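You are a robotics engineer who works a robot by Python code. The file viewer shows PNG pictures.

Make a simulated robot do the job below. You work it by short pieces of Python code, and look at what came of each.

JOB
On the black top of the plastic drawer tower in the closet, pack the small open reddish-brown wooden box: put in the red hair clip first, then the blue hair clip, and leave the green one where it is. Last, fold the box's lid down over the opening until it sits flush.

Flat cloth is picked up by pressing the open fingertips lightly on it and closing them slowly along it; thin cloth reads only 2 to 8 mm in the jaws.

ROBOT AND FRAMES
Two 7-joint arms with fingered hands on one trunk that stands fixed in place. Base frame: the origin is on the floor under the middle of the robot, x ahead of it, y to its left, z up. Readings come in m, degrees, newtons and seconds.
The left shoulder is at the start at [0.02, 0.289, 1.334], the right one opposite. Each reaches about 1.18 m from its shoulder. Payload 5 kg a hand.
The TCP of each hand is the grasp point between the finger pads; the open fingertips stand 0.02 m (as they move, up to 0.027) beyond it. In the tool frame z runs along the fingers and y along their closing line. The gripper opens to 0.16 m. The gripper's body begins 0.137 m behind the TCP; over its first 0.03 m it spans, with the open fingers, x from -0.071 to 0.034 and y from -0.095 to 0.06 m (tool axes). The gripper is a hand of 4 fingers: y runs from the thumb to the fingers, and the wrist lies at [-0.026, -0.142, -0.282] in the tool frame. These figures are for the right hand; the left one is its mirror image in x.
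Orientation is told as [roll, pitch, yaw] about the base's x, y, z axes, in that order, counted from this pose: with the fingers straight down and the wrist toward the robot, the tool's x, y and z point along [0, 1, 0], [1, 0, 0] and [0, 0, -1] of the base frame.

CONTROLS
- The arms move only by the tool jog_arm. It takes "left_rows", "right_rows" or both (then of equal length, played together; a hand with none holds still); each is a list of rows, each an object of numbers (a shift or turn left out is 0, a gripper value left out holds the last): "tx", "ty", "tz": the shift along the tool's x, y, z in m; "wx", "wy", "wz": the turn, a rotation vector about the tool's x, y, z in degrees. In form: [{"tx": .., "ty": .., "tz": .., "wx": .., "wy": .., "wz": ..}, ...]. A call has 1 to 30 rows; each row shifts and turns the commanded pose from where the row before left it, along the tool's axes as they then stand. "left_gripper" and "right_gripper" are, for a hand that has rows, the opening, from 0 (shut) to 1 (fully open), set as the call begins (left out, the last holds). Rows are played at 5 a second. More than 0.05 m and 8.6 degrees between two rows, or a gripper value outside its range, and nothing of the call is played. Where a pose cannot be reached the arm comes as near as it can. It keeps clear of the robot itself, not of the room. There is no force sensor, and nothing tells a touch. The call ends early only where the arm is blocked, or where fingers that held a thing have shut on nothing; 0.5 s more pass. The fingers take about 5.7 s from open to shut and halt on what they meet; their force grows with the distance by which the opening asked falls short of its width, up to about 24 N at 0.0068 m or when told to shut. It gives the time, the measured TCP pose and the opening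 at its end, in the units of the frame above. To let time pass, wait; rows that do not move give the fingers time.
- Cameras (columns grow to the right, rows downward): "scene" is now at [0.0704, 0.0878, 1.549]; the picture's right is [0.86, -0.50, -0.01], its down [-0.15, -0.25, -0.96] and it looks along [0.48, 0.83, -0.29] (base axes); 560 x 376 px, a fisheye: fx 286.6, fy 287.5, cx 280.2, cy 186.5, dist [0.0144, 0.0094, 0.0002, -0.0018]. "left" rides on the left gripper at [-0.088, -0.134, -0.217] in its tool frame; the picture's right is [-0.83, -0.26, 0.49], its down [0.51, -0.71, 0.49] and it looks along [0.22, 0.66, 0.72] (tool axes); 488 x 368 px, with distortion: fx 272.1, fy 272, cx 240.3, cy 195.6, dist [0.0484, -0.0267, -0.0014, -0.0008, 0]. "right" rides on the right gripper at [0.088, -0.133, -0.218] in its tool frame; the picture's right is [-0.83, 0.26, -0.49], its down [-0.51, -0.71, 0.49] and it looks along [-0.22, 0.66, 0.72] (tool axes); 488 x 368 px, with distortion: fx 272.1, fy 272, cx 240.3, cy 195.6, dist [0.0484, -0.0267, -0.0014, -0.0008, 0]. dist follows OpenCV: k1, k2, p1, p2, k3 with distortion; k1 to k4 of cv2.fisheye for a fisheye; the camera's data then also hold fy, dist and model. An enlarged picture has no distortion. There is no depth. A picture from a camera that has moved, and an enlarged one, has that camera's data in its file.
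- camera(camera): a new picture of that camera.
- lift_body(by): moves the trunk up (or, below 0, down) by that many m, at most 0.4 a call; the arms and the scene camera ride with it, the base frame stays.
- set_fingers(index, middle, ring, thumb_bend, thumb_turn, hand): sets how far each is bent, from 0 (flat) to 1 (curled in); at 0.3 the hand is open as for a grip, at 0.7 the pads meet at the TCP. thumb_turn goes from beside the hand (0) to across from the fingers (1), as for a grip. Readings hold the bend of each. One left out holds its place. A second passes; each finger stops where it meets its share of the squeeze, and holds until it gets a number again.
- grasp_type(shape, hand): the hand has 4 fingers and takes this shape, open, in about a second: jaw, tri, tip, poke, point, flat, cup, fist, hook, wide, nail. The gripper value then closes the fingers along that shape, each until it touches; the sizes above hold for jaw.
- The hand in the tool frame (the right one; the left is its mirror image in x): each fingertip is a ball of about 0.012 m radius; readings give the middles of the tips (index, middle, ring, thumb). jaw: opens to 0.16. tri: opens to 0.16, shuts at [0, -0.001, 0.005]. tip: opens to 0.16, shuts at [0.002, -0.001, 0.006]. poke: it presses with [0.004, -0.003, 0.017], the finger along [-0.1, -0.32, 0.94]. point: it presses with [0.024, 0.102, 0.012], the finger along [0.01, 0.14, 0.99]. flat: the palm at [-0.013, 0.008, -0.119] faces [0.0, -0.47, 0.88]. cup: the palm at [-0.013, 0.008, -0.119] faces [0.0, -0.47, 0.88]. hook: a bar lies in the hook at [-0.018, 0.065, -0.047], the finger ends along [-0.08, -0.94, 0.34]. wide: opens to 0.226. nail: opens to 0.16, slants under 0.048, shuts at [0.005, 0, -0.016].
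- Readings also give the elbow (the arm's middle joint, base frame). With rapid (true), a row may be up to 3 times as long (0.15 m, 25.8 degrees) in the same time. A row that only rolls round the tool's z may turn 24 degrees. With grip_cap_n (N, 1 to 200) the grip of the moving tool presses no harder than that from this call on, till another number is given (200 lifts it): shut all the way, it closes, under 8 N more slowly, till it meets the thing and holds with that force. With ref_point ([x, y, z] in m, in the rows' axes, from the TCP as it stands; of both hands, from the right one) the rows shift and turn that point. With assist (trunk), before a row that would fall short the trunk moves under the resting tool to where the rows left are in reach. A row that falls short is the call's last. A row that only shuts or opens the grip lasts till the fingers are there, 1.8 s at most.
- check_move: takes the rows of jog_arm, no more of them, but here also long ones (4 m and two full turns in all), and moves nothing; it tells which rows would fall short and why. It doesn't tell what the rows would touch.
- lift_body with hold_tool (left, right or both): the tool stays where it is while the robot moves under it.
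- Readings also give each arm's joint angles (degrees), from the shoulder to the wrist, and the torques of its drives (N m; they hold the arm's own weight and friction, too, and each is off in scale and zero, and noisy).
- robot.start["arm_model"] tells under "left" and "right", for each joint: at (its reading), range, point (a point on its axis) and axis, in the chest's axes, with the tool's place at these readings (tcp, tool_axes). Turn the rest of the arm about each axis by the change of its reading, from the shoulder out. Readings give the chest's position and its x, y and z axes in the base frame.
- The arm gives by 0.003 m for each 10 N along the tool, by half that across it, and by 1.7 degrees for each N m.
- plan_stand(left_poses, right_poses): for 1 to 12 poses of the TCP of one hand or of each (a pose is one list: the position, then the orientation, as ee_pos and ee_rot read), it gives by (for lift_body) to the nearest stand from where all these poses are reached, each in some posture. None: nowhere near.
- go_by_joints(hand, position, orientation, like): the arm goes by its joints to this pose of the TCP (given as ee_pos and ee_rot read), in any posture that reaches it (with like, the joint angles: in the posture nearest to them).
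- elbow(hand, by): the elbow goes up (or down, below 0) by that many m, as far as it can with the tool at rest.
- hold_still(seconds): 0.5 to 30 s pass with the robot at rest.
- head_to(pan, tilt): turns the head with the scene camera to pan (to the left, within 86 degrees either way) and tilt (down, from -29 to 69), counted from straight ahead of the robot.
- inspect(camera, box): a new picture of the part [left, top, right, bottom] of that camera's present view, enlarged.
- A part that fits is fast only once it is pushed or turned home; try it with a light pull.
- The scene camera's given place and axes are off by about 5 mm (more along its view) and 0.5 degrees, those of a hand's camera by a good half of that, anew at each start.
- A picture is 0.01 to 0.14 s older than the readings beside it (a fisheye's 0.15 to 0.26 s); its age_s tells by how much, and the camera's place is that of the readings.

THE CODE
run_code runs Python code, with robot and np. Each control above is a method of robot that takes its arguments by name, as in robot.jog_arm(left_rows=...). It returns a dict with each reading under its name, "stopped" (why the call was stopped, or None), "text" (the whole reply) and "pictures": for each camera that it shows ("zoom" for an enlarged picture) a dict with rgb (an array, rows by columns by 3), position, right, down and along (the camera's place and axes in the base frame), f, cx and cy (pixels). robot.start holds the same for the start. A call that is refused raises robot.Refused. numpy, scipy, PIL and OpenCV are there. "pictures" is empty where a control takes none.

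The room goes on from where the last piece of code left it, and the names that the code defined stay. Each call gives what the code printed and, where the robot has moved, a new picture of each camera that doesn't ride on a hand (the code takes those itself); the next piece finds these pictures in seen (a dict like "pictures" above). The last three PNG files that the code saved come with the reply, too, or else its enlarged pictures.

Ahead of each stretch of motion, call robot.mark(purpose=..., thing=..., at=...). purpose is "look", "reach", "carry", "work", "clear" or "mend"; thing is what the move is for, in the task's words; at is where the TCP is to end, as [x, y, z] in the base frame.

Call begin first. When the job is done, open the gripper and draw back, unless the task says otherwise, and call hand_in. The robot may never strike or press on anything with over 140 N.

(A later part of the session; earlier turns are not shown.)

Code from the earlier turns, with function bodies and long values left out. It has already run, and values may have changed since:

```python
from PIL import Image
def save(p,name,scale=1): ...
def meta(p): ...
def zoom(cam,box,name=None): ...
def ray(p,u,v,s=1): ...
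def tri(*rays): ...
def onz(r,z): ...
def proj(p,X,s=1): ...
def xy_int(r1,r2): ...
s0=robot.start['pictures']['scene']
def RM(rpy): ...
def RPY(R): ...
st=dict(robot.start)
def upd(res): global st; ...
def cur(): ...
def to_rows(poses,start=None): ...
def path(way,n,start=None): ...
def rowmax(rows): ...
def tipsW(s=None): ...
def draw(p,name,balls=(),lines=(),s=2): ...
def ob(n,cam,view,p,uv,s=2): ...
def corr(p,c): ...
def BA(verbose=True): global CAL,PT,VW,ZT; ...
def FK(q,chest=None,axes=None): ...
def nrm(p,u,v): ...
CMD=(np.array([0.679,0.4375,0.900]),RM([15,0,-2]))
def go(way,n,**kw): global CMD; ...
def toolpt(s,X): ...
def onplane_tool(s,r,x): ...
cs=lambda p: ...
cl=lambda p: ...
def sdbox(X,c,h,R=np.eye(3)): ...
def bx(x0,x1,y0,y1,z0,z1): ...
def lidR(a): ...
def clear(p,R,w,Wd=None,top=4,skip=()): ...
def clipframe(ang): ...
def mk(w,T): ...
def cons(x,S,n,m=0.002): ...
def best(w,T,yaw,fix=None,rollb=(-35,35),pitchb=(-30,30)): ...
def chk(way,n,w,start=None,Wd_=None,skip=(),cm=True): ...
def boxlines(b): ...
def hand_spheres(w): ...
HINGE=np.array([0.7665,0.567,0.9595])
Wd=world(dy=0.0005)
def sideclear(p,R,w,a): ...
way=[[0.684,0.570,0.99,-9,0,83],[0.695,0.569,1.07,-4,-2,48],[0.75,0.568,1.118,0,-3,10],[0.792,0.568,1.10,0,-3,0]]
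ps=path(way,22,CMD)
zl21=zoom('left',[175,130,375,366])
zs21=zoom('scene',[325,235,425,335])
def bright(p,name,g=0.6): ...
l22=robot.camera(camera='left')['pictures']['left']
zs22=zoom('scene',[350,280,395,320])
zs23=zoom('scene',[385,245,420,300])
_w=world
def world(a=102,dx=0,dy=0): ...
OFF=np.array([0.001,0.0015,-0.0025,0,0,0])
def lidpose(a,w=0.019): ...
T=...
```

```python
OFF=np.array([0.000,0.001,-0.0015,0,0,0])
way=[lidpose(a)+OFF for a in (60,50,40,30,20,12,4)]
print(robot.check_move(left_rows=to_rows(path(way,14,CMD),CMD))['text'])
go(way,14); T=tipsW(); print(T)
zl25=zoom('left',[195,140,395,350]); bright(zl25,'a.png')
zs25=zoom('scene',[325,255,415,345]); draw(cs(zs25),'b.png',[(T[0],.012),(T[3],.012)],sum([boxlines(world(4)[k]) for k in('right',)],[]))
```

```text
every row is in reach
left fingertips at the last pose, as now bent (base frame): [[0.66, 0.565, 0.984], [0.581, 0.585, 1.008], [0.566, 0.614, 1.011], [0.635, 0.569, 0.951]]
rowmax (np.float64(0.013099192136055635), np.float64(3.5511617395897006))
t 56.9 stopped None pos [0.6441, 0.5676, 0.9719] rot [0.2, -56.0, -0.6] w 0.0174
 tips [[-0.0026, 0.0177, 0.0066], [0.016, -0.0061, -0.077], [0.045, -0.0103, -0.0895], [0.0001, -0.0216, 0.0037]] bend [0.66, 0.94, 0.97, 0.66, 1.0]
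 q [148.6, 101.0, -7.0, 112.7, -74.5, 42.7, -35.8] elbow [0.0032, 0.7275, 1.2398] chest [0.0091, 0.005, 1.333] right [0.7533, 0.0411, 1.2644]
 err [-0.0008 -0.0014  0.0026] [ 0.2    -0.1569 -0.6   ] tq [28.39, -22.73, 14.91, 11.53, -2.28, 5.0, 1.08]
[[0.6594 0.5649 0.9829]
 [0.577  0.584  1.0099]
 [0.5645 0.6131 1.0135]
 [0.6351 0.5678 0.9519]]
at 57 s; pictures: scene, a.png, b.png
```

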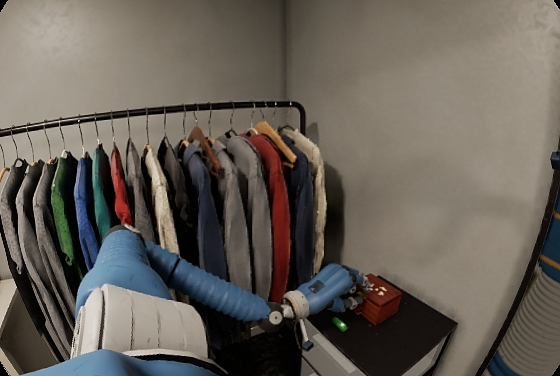

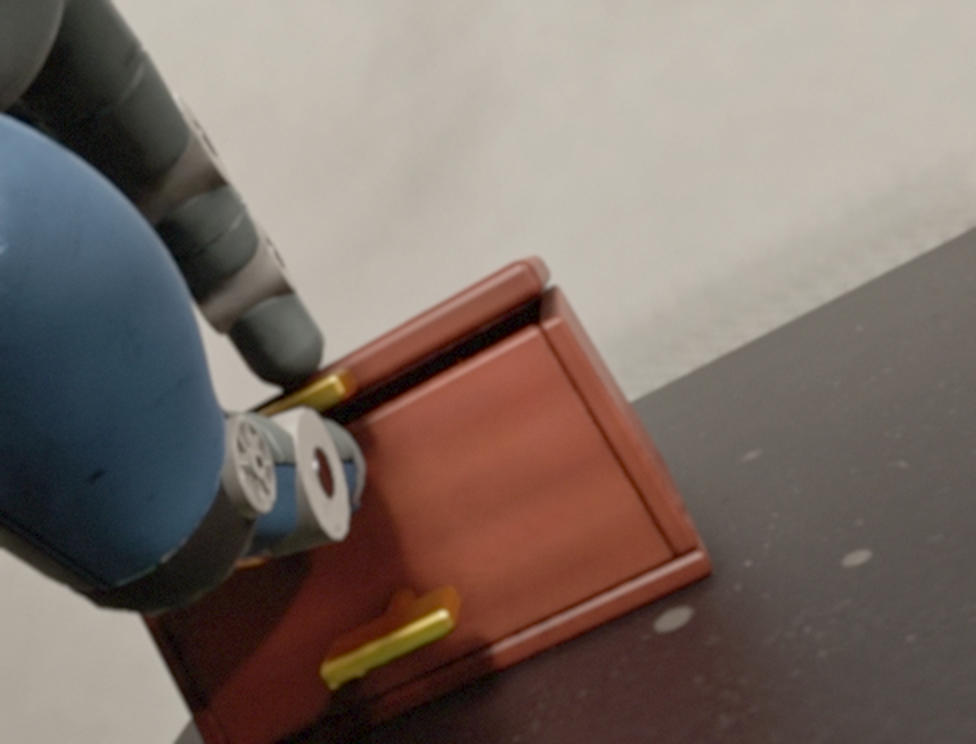

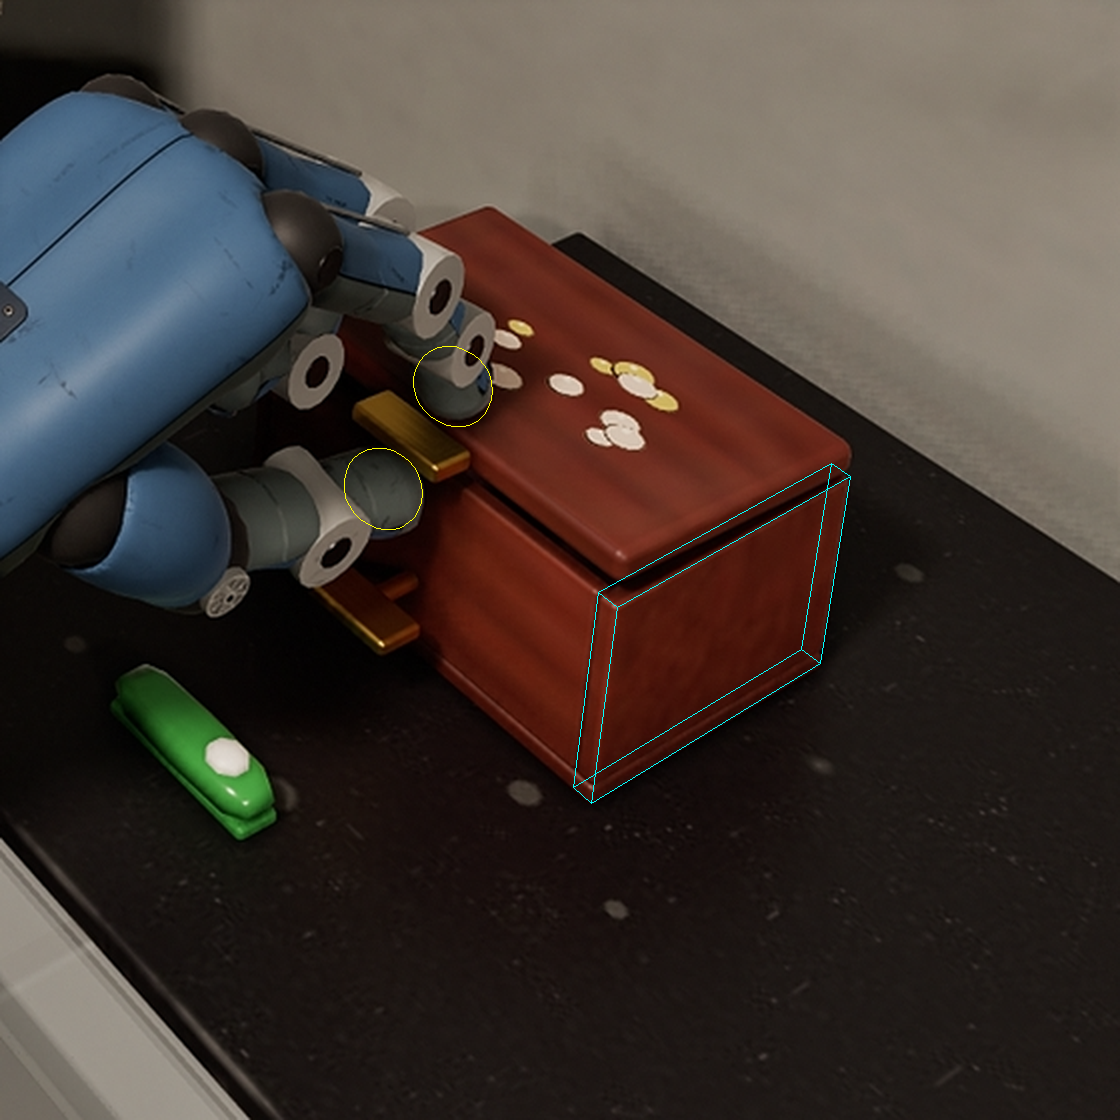

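```python
x=np.r_[CMD[0],RPY(CMD[1])]+[0.0015,0,-0.0085,0,0,0]
go([x],3); T=tipsW(); print(T)
zl26=zoom('left',[235,180,345,300]); bright(zl26,'a.png')
zs26=zoom('scene',[350,275,410,330]); bright(zs26,'b.png',0.8)
```

```text
rowmax (np.float64(0.003900086172590999), np.float64(9.188508119339474e-15))
t 58.1 stopped None pos [0.6457, 0.5684, 0.9654] rot [0.1, -56.2, -0.7] w 0.0156
 tips [[-0.0027, 0.0194, 0.0067], [0.0148, -0.0049, -0.0857], [0.0449, -0.009, -0.0962], [-0.0004, -0.0197, 0.0048]] bend [0.65, 0.98, 1.0, 0.66, 1.0]
 q [150.7, 102.6, -8.5, 111.7, -76.0, 41.6, -35.5] elbow [0.0031, 0.7232, 1.2285] chest [0.0079, 0.0051, 1.3325] right [0.7529, 0.0409, 1.2647]
 err [-0.0007 -0.0006  0.0046] [ 0.1    -0.3569 -0.7   ] tq [23.8, -23.87, 12.62, 10.48, -1.64, 4.15, 0.71]
[[0.662  0.5655 0.9778]
 [0.5719 0.584  1.009 ]
 [0.5612 0.6142 1.0115]
 [0.6387 0.5681 0.9464]]
at 58 s; pictures: scene, a.png, b.png
```

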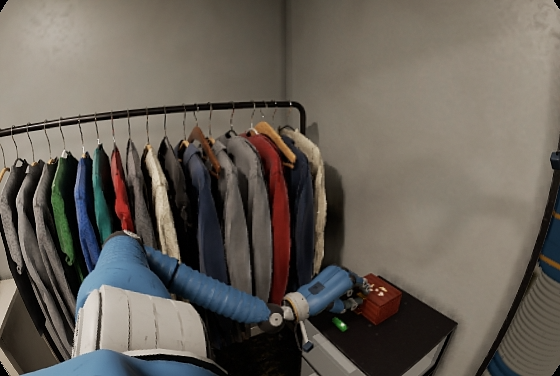

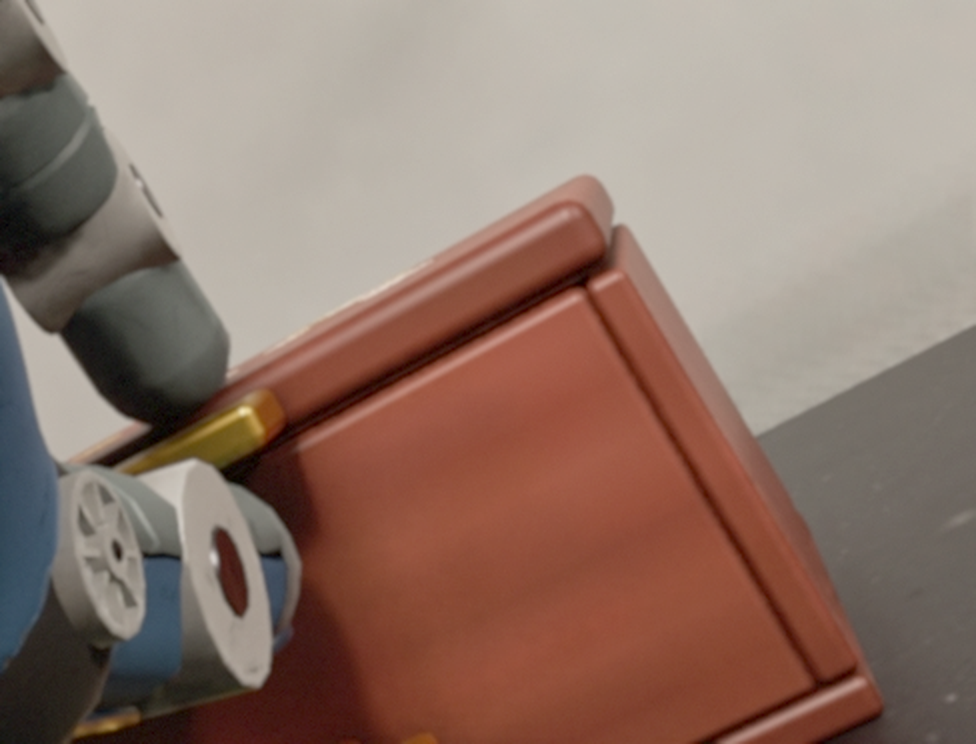

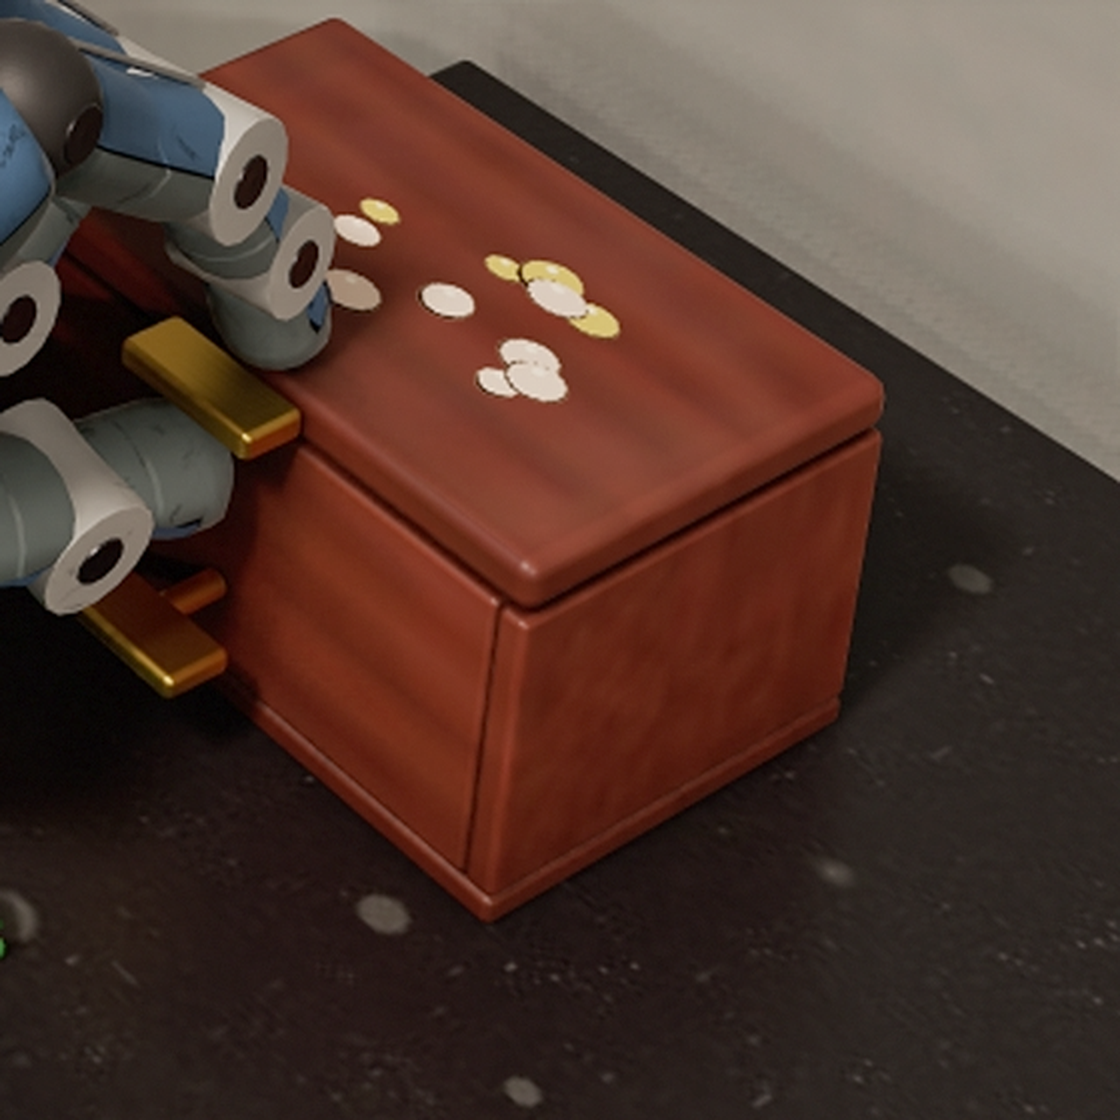

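```python
robot.mark(purpose='clear',thing="the box's lid",at=[0.54,0.575,1.10])
p0,Rc=CMD
ps=[(p0+[0,0,0.001],Rc),(p0+[-0.001,0,0.002],Rc)]
ps+=path([[0.612,0.569,0.968,0,-55,0],[0.565,0.571,1.02,0,-44,0],[0.54,0.575,1.10,0,-30,0]],16,ps[-1])
W0=world(0,dx=-0.002); W0['green']=bx(.545,.575,.535,.60,.88,.902)
for i,(p,R) in enumerate(ps): print(i,clear(p+[0,0,.002],R,0.018+0.028*0.2*(i+1.5),W0,2))
rows=to_rows(ps,CMD); txt=robot.check_move(left_rows=rows)['text']; print(txt,rowmax(rows))
```

```text
0 [(0.0033, 'lid', 'idx3'), (0.0034, 'tab', 'thumb3')]
1 [(0.0057, 'tab', 'thumb3'), (0.0065, 'lid', 'idx3')]
2 [(0.0088, 'lid', 'idx3'), (0.009, 'key', 'thumb3')]
3 [(0.0072, 'key', 'thumb3'), (0.0116, 'lid', 'idx3')]
4 [(0.0111, 'key', 'thumb3'), (0.0168, 'lid', 'idx3')]
5 [(0.0207, 'key', 'thumb3'), (0.023, 'tab', 'idx3')]
6 [(0.0249, 'green', 'thumb3'), (0.0313, 'tab', 'idx3')]
7 [(0.0335, 'green', 'thumb3'), (0.0443, 'tab', 'idx3')]
8 [(0.0461, 'green', 'thumb3'), (0.0598, 'tab', 'idx3')]
9 [(0.0609, 'green', 'thumb3'), (0.0756, 'tab', 'idx3')]
10 [(0.0761, 'green', 'thumb3'), (0.09, 'tab', 'idx3')]
11 [(0.092, 'green', 'thumb3'), (0.1039, 'tab', 'idx3')]
12 [(0.1081, 'green', 'thumb3'), (0.1174, 'tab', 'idx3')]
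13 [(0.1233, 'green', 'thumb3'), (0.1298, 'tab', 'idx3')]
14 [(0.137, 'green', 'thumb3'), (0.1409, 'tab', 'idx3')]
15 [(0.1483, 'green', 'thumb3'), (0.1501, 'tab', 'idx3')]
16 [(0.1566, 'green', 'thumb3'), (0.1572, 'tab', 'idx3')]
17 [(0.1612, 'green', 'thumb3'), (0.1616, 'tab', 'idx3')]
every row is in reach
left fingertips at the last pose, as now bent (base frame): [[0.559, 0.571, 1.105], [0.492, 0.589, 1.173], [0.482, 0.619, 1.181], [0.524, 0.574, 1.088]] (np.float64(0.017423132911478876), np.float64(3.124482270058095))
at 58 s; pictures: scene
```

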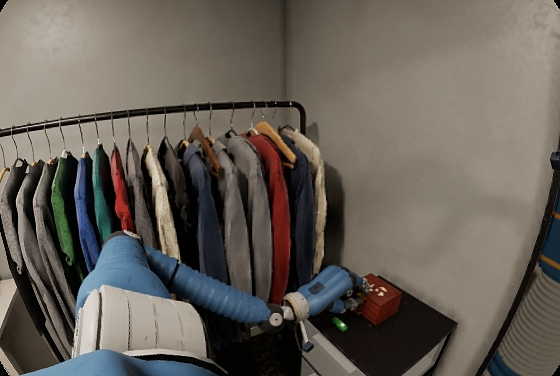

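```python
ps=[(p0+[0,0,0.002],Rc)]; ps+=path([[0.635,0.569,0.9635,0,-55.8,0],[0.605,0.569,0.972,0,-54,0]],6,ps[-1])
upd(robot.jog_arm(left_rows=to_rows(ps,CMD),left_gripper=0.2)); CMD=ps[-1]
go([[0.565,0.571,1.025,0,-44,0],[0.54,0.575,1.10,0,-30,0]],18,left_gripper=1.0)
zl27=zoom('left',[225,215,425,367]); bright(zl27,'a.png',0.8)
zs27=zoom('scene',[325,240,425,345]); save(zs27,'b.png',2)
print('green',onz(ray(cs(zs27),207,782,2),.8972))
```

```text
t 60.1 stopped None pos [0.6051, 0.5667, 0.9722] rot [0.8, -53.9, -0.8] w 0.0338
 tips [[-0.0018, 0.0284, 0.0062], [0.0155, -0.0054, -0.074], [0.0449, -0.0107, -0.0872], [-0.0002, -0.0296, 0.0038]] bend [0.61, 0.93, 0.95, 0.61, 1.0]
 q [123.4, 100.5, 15.0, 117.6, -73.5, 44.1, -37.0] elbow [-0.0207, 0.7311, 1.2635] chest [0.0084, 0.0054, 1.3327] right [0.7534, 0.0409, 1.2645]
rowmax (np.float64(0.011005252468534737), np.float64(1.881158365628986))
t 64.8 stopped None pos [0.5379, 0.5745, 1.1013] rot [0.0, -30.1, -0.4] w 0.1528
 tips [[-0.0002, 0.0907, 0.0044], [0.0155, -0.0054, -0.074], [0.0449, -0.0107, -0.0872], [-0.0002, -0.0932, 0.0035]] bend [0.3, 0.93, 0.95, 0.33, 0.97]
 q [60.8, 114.0, 101.7, 134.2, 11.7, 20.5, -96.6] elbow [-0.1075, 0.7117, 1.4124] chest [0.0079, 0.0055, 1.3327] right [0.7531, 0.0411, 1.2646]
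 err [-0.0021 -0.0005  0.0013] [ 0.  -0.1 -0.4] tq [18.76, 13.82, 14.34, -0.25, -1.77, -1.44, 0.83]
green [0.5575 0.5545 0.8972]
at 66 s; pictures: scene, a.png, b.png
```

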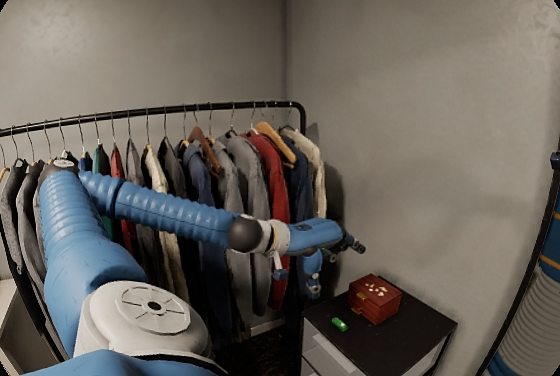

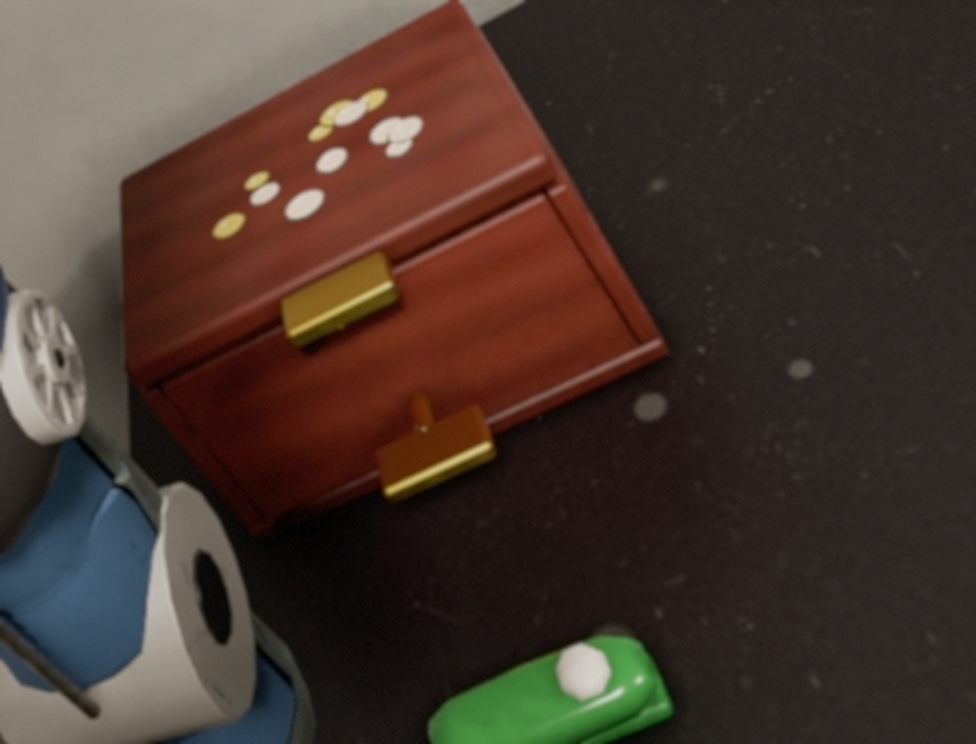

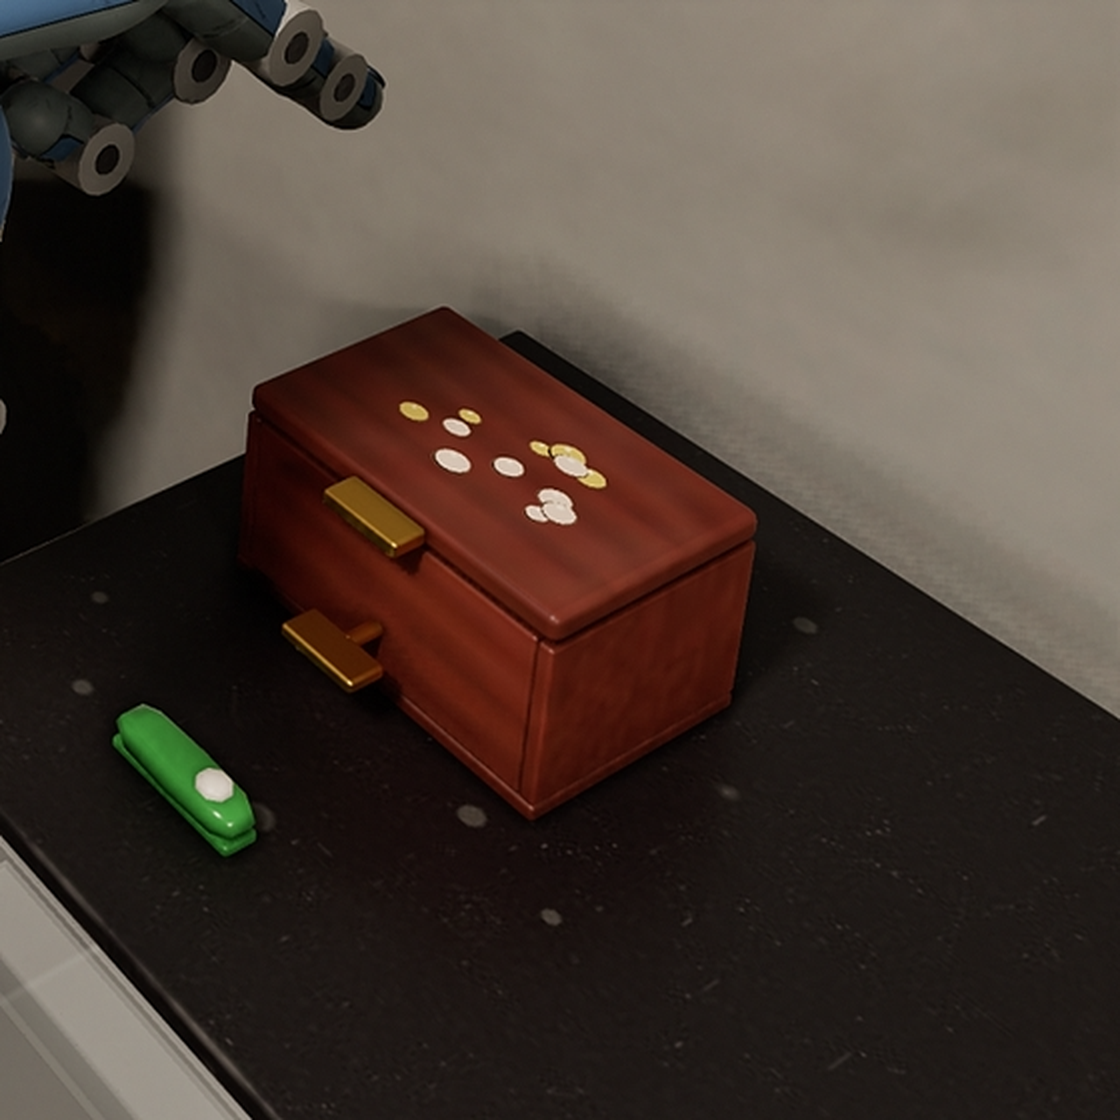

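```python
zs28=zoom('scene',[366,285,406,328]); bright(zs28,'a.png',0.75)
s9=robot.camera(camera='scene')['pictures']['scene']
Image.fromarray(np.vstack([s0['rgb'],s9['rgb']]).astype(np.uint8)).resize((1120,1504),Image.LANCZOS).save('b.png')
```

```text
at 69 s; pictures: a.png, b.png
```

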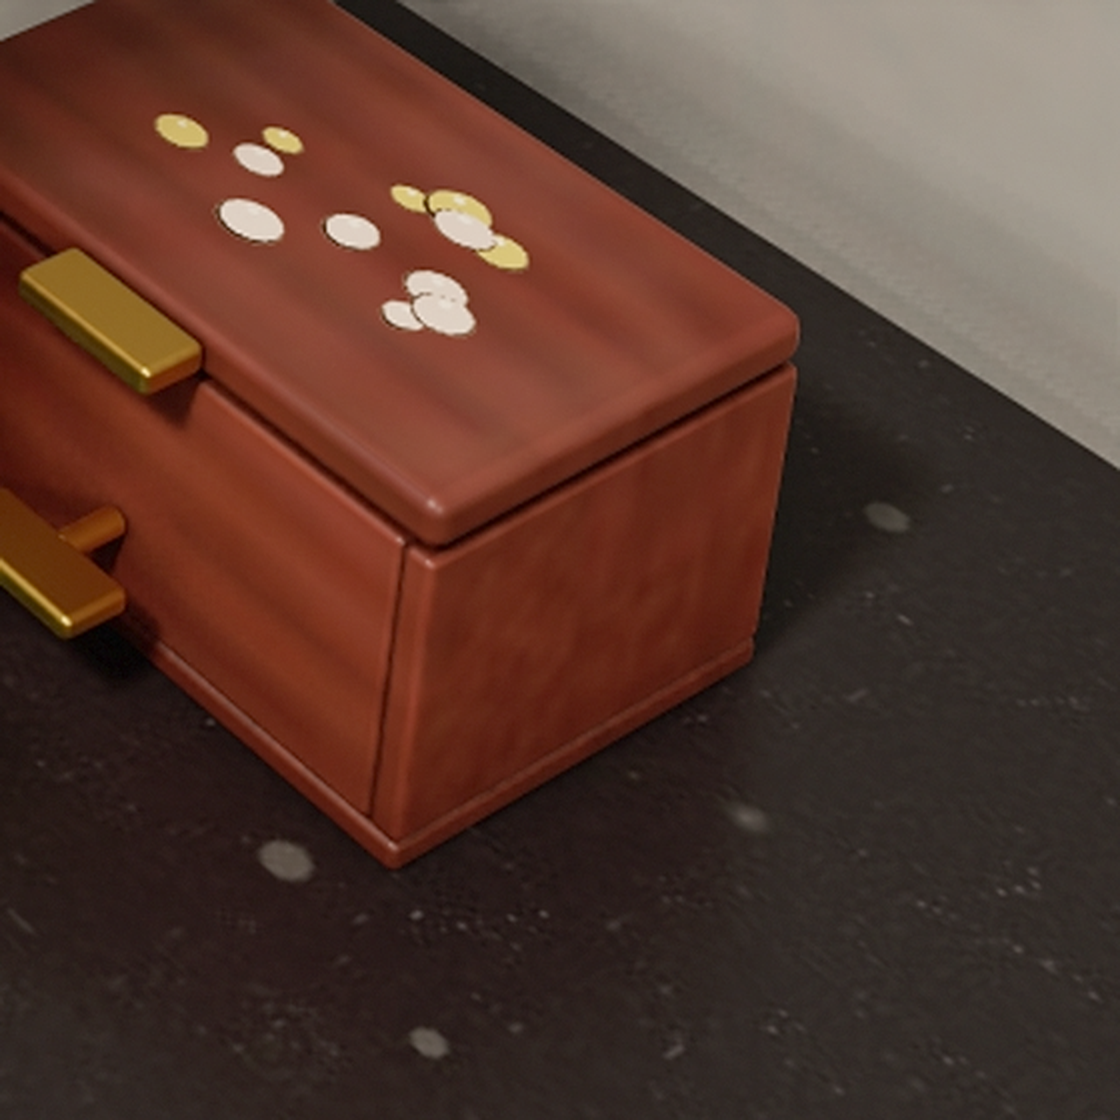

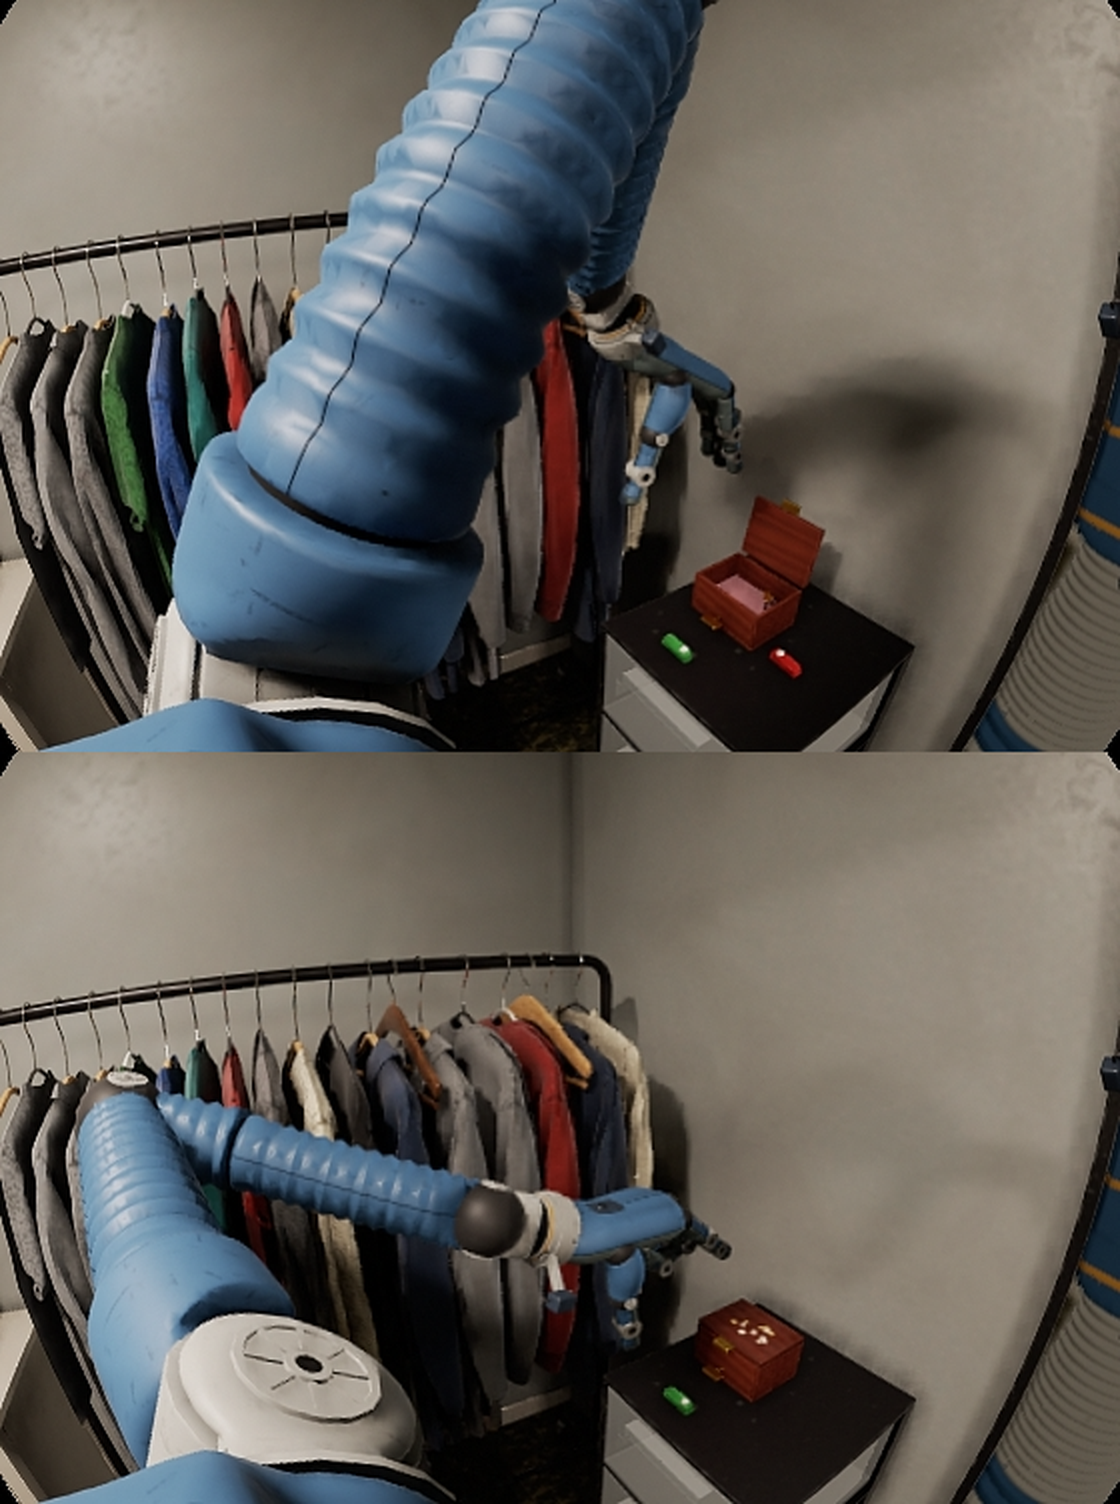

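Request:
hand_in()

```text
Handed in.
```

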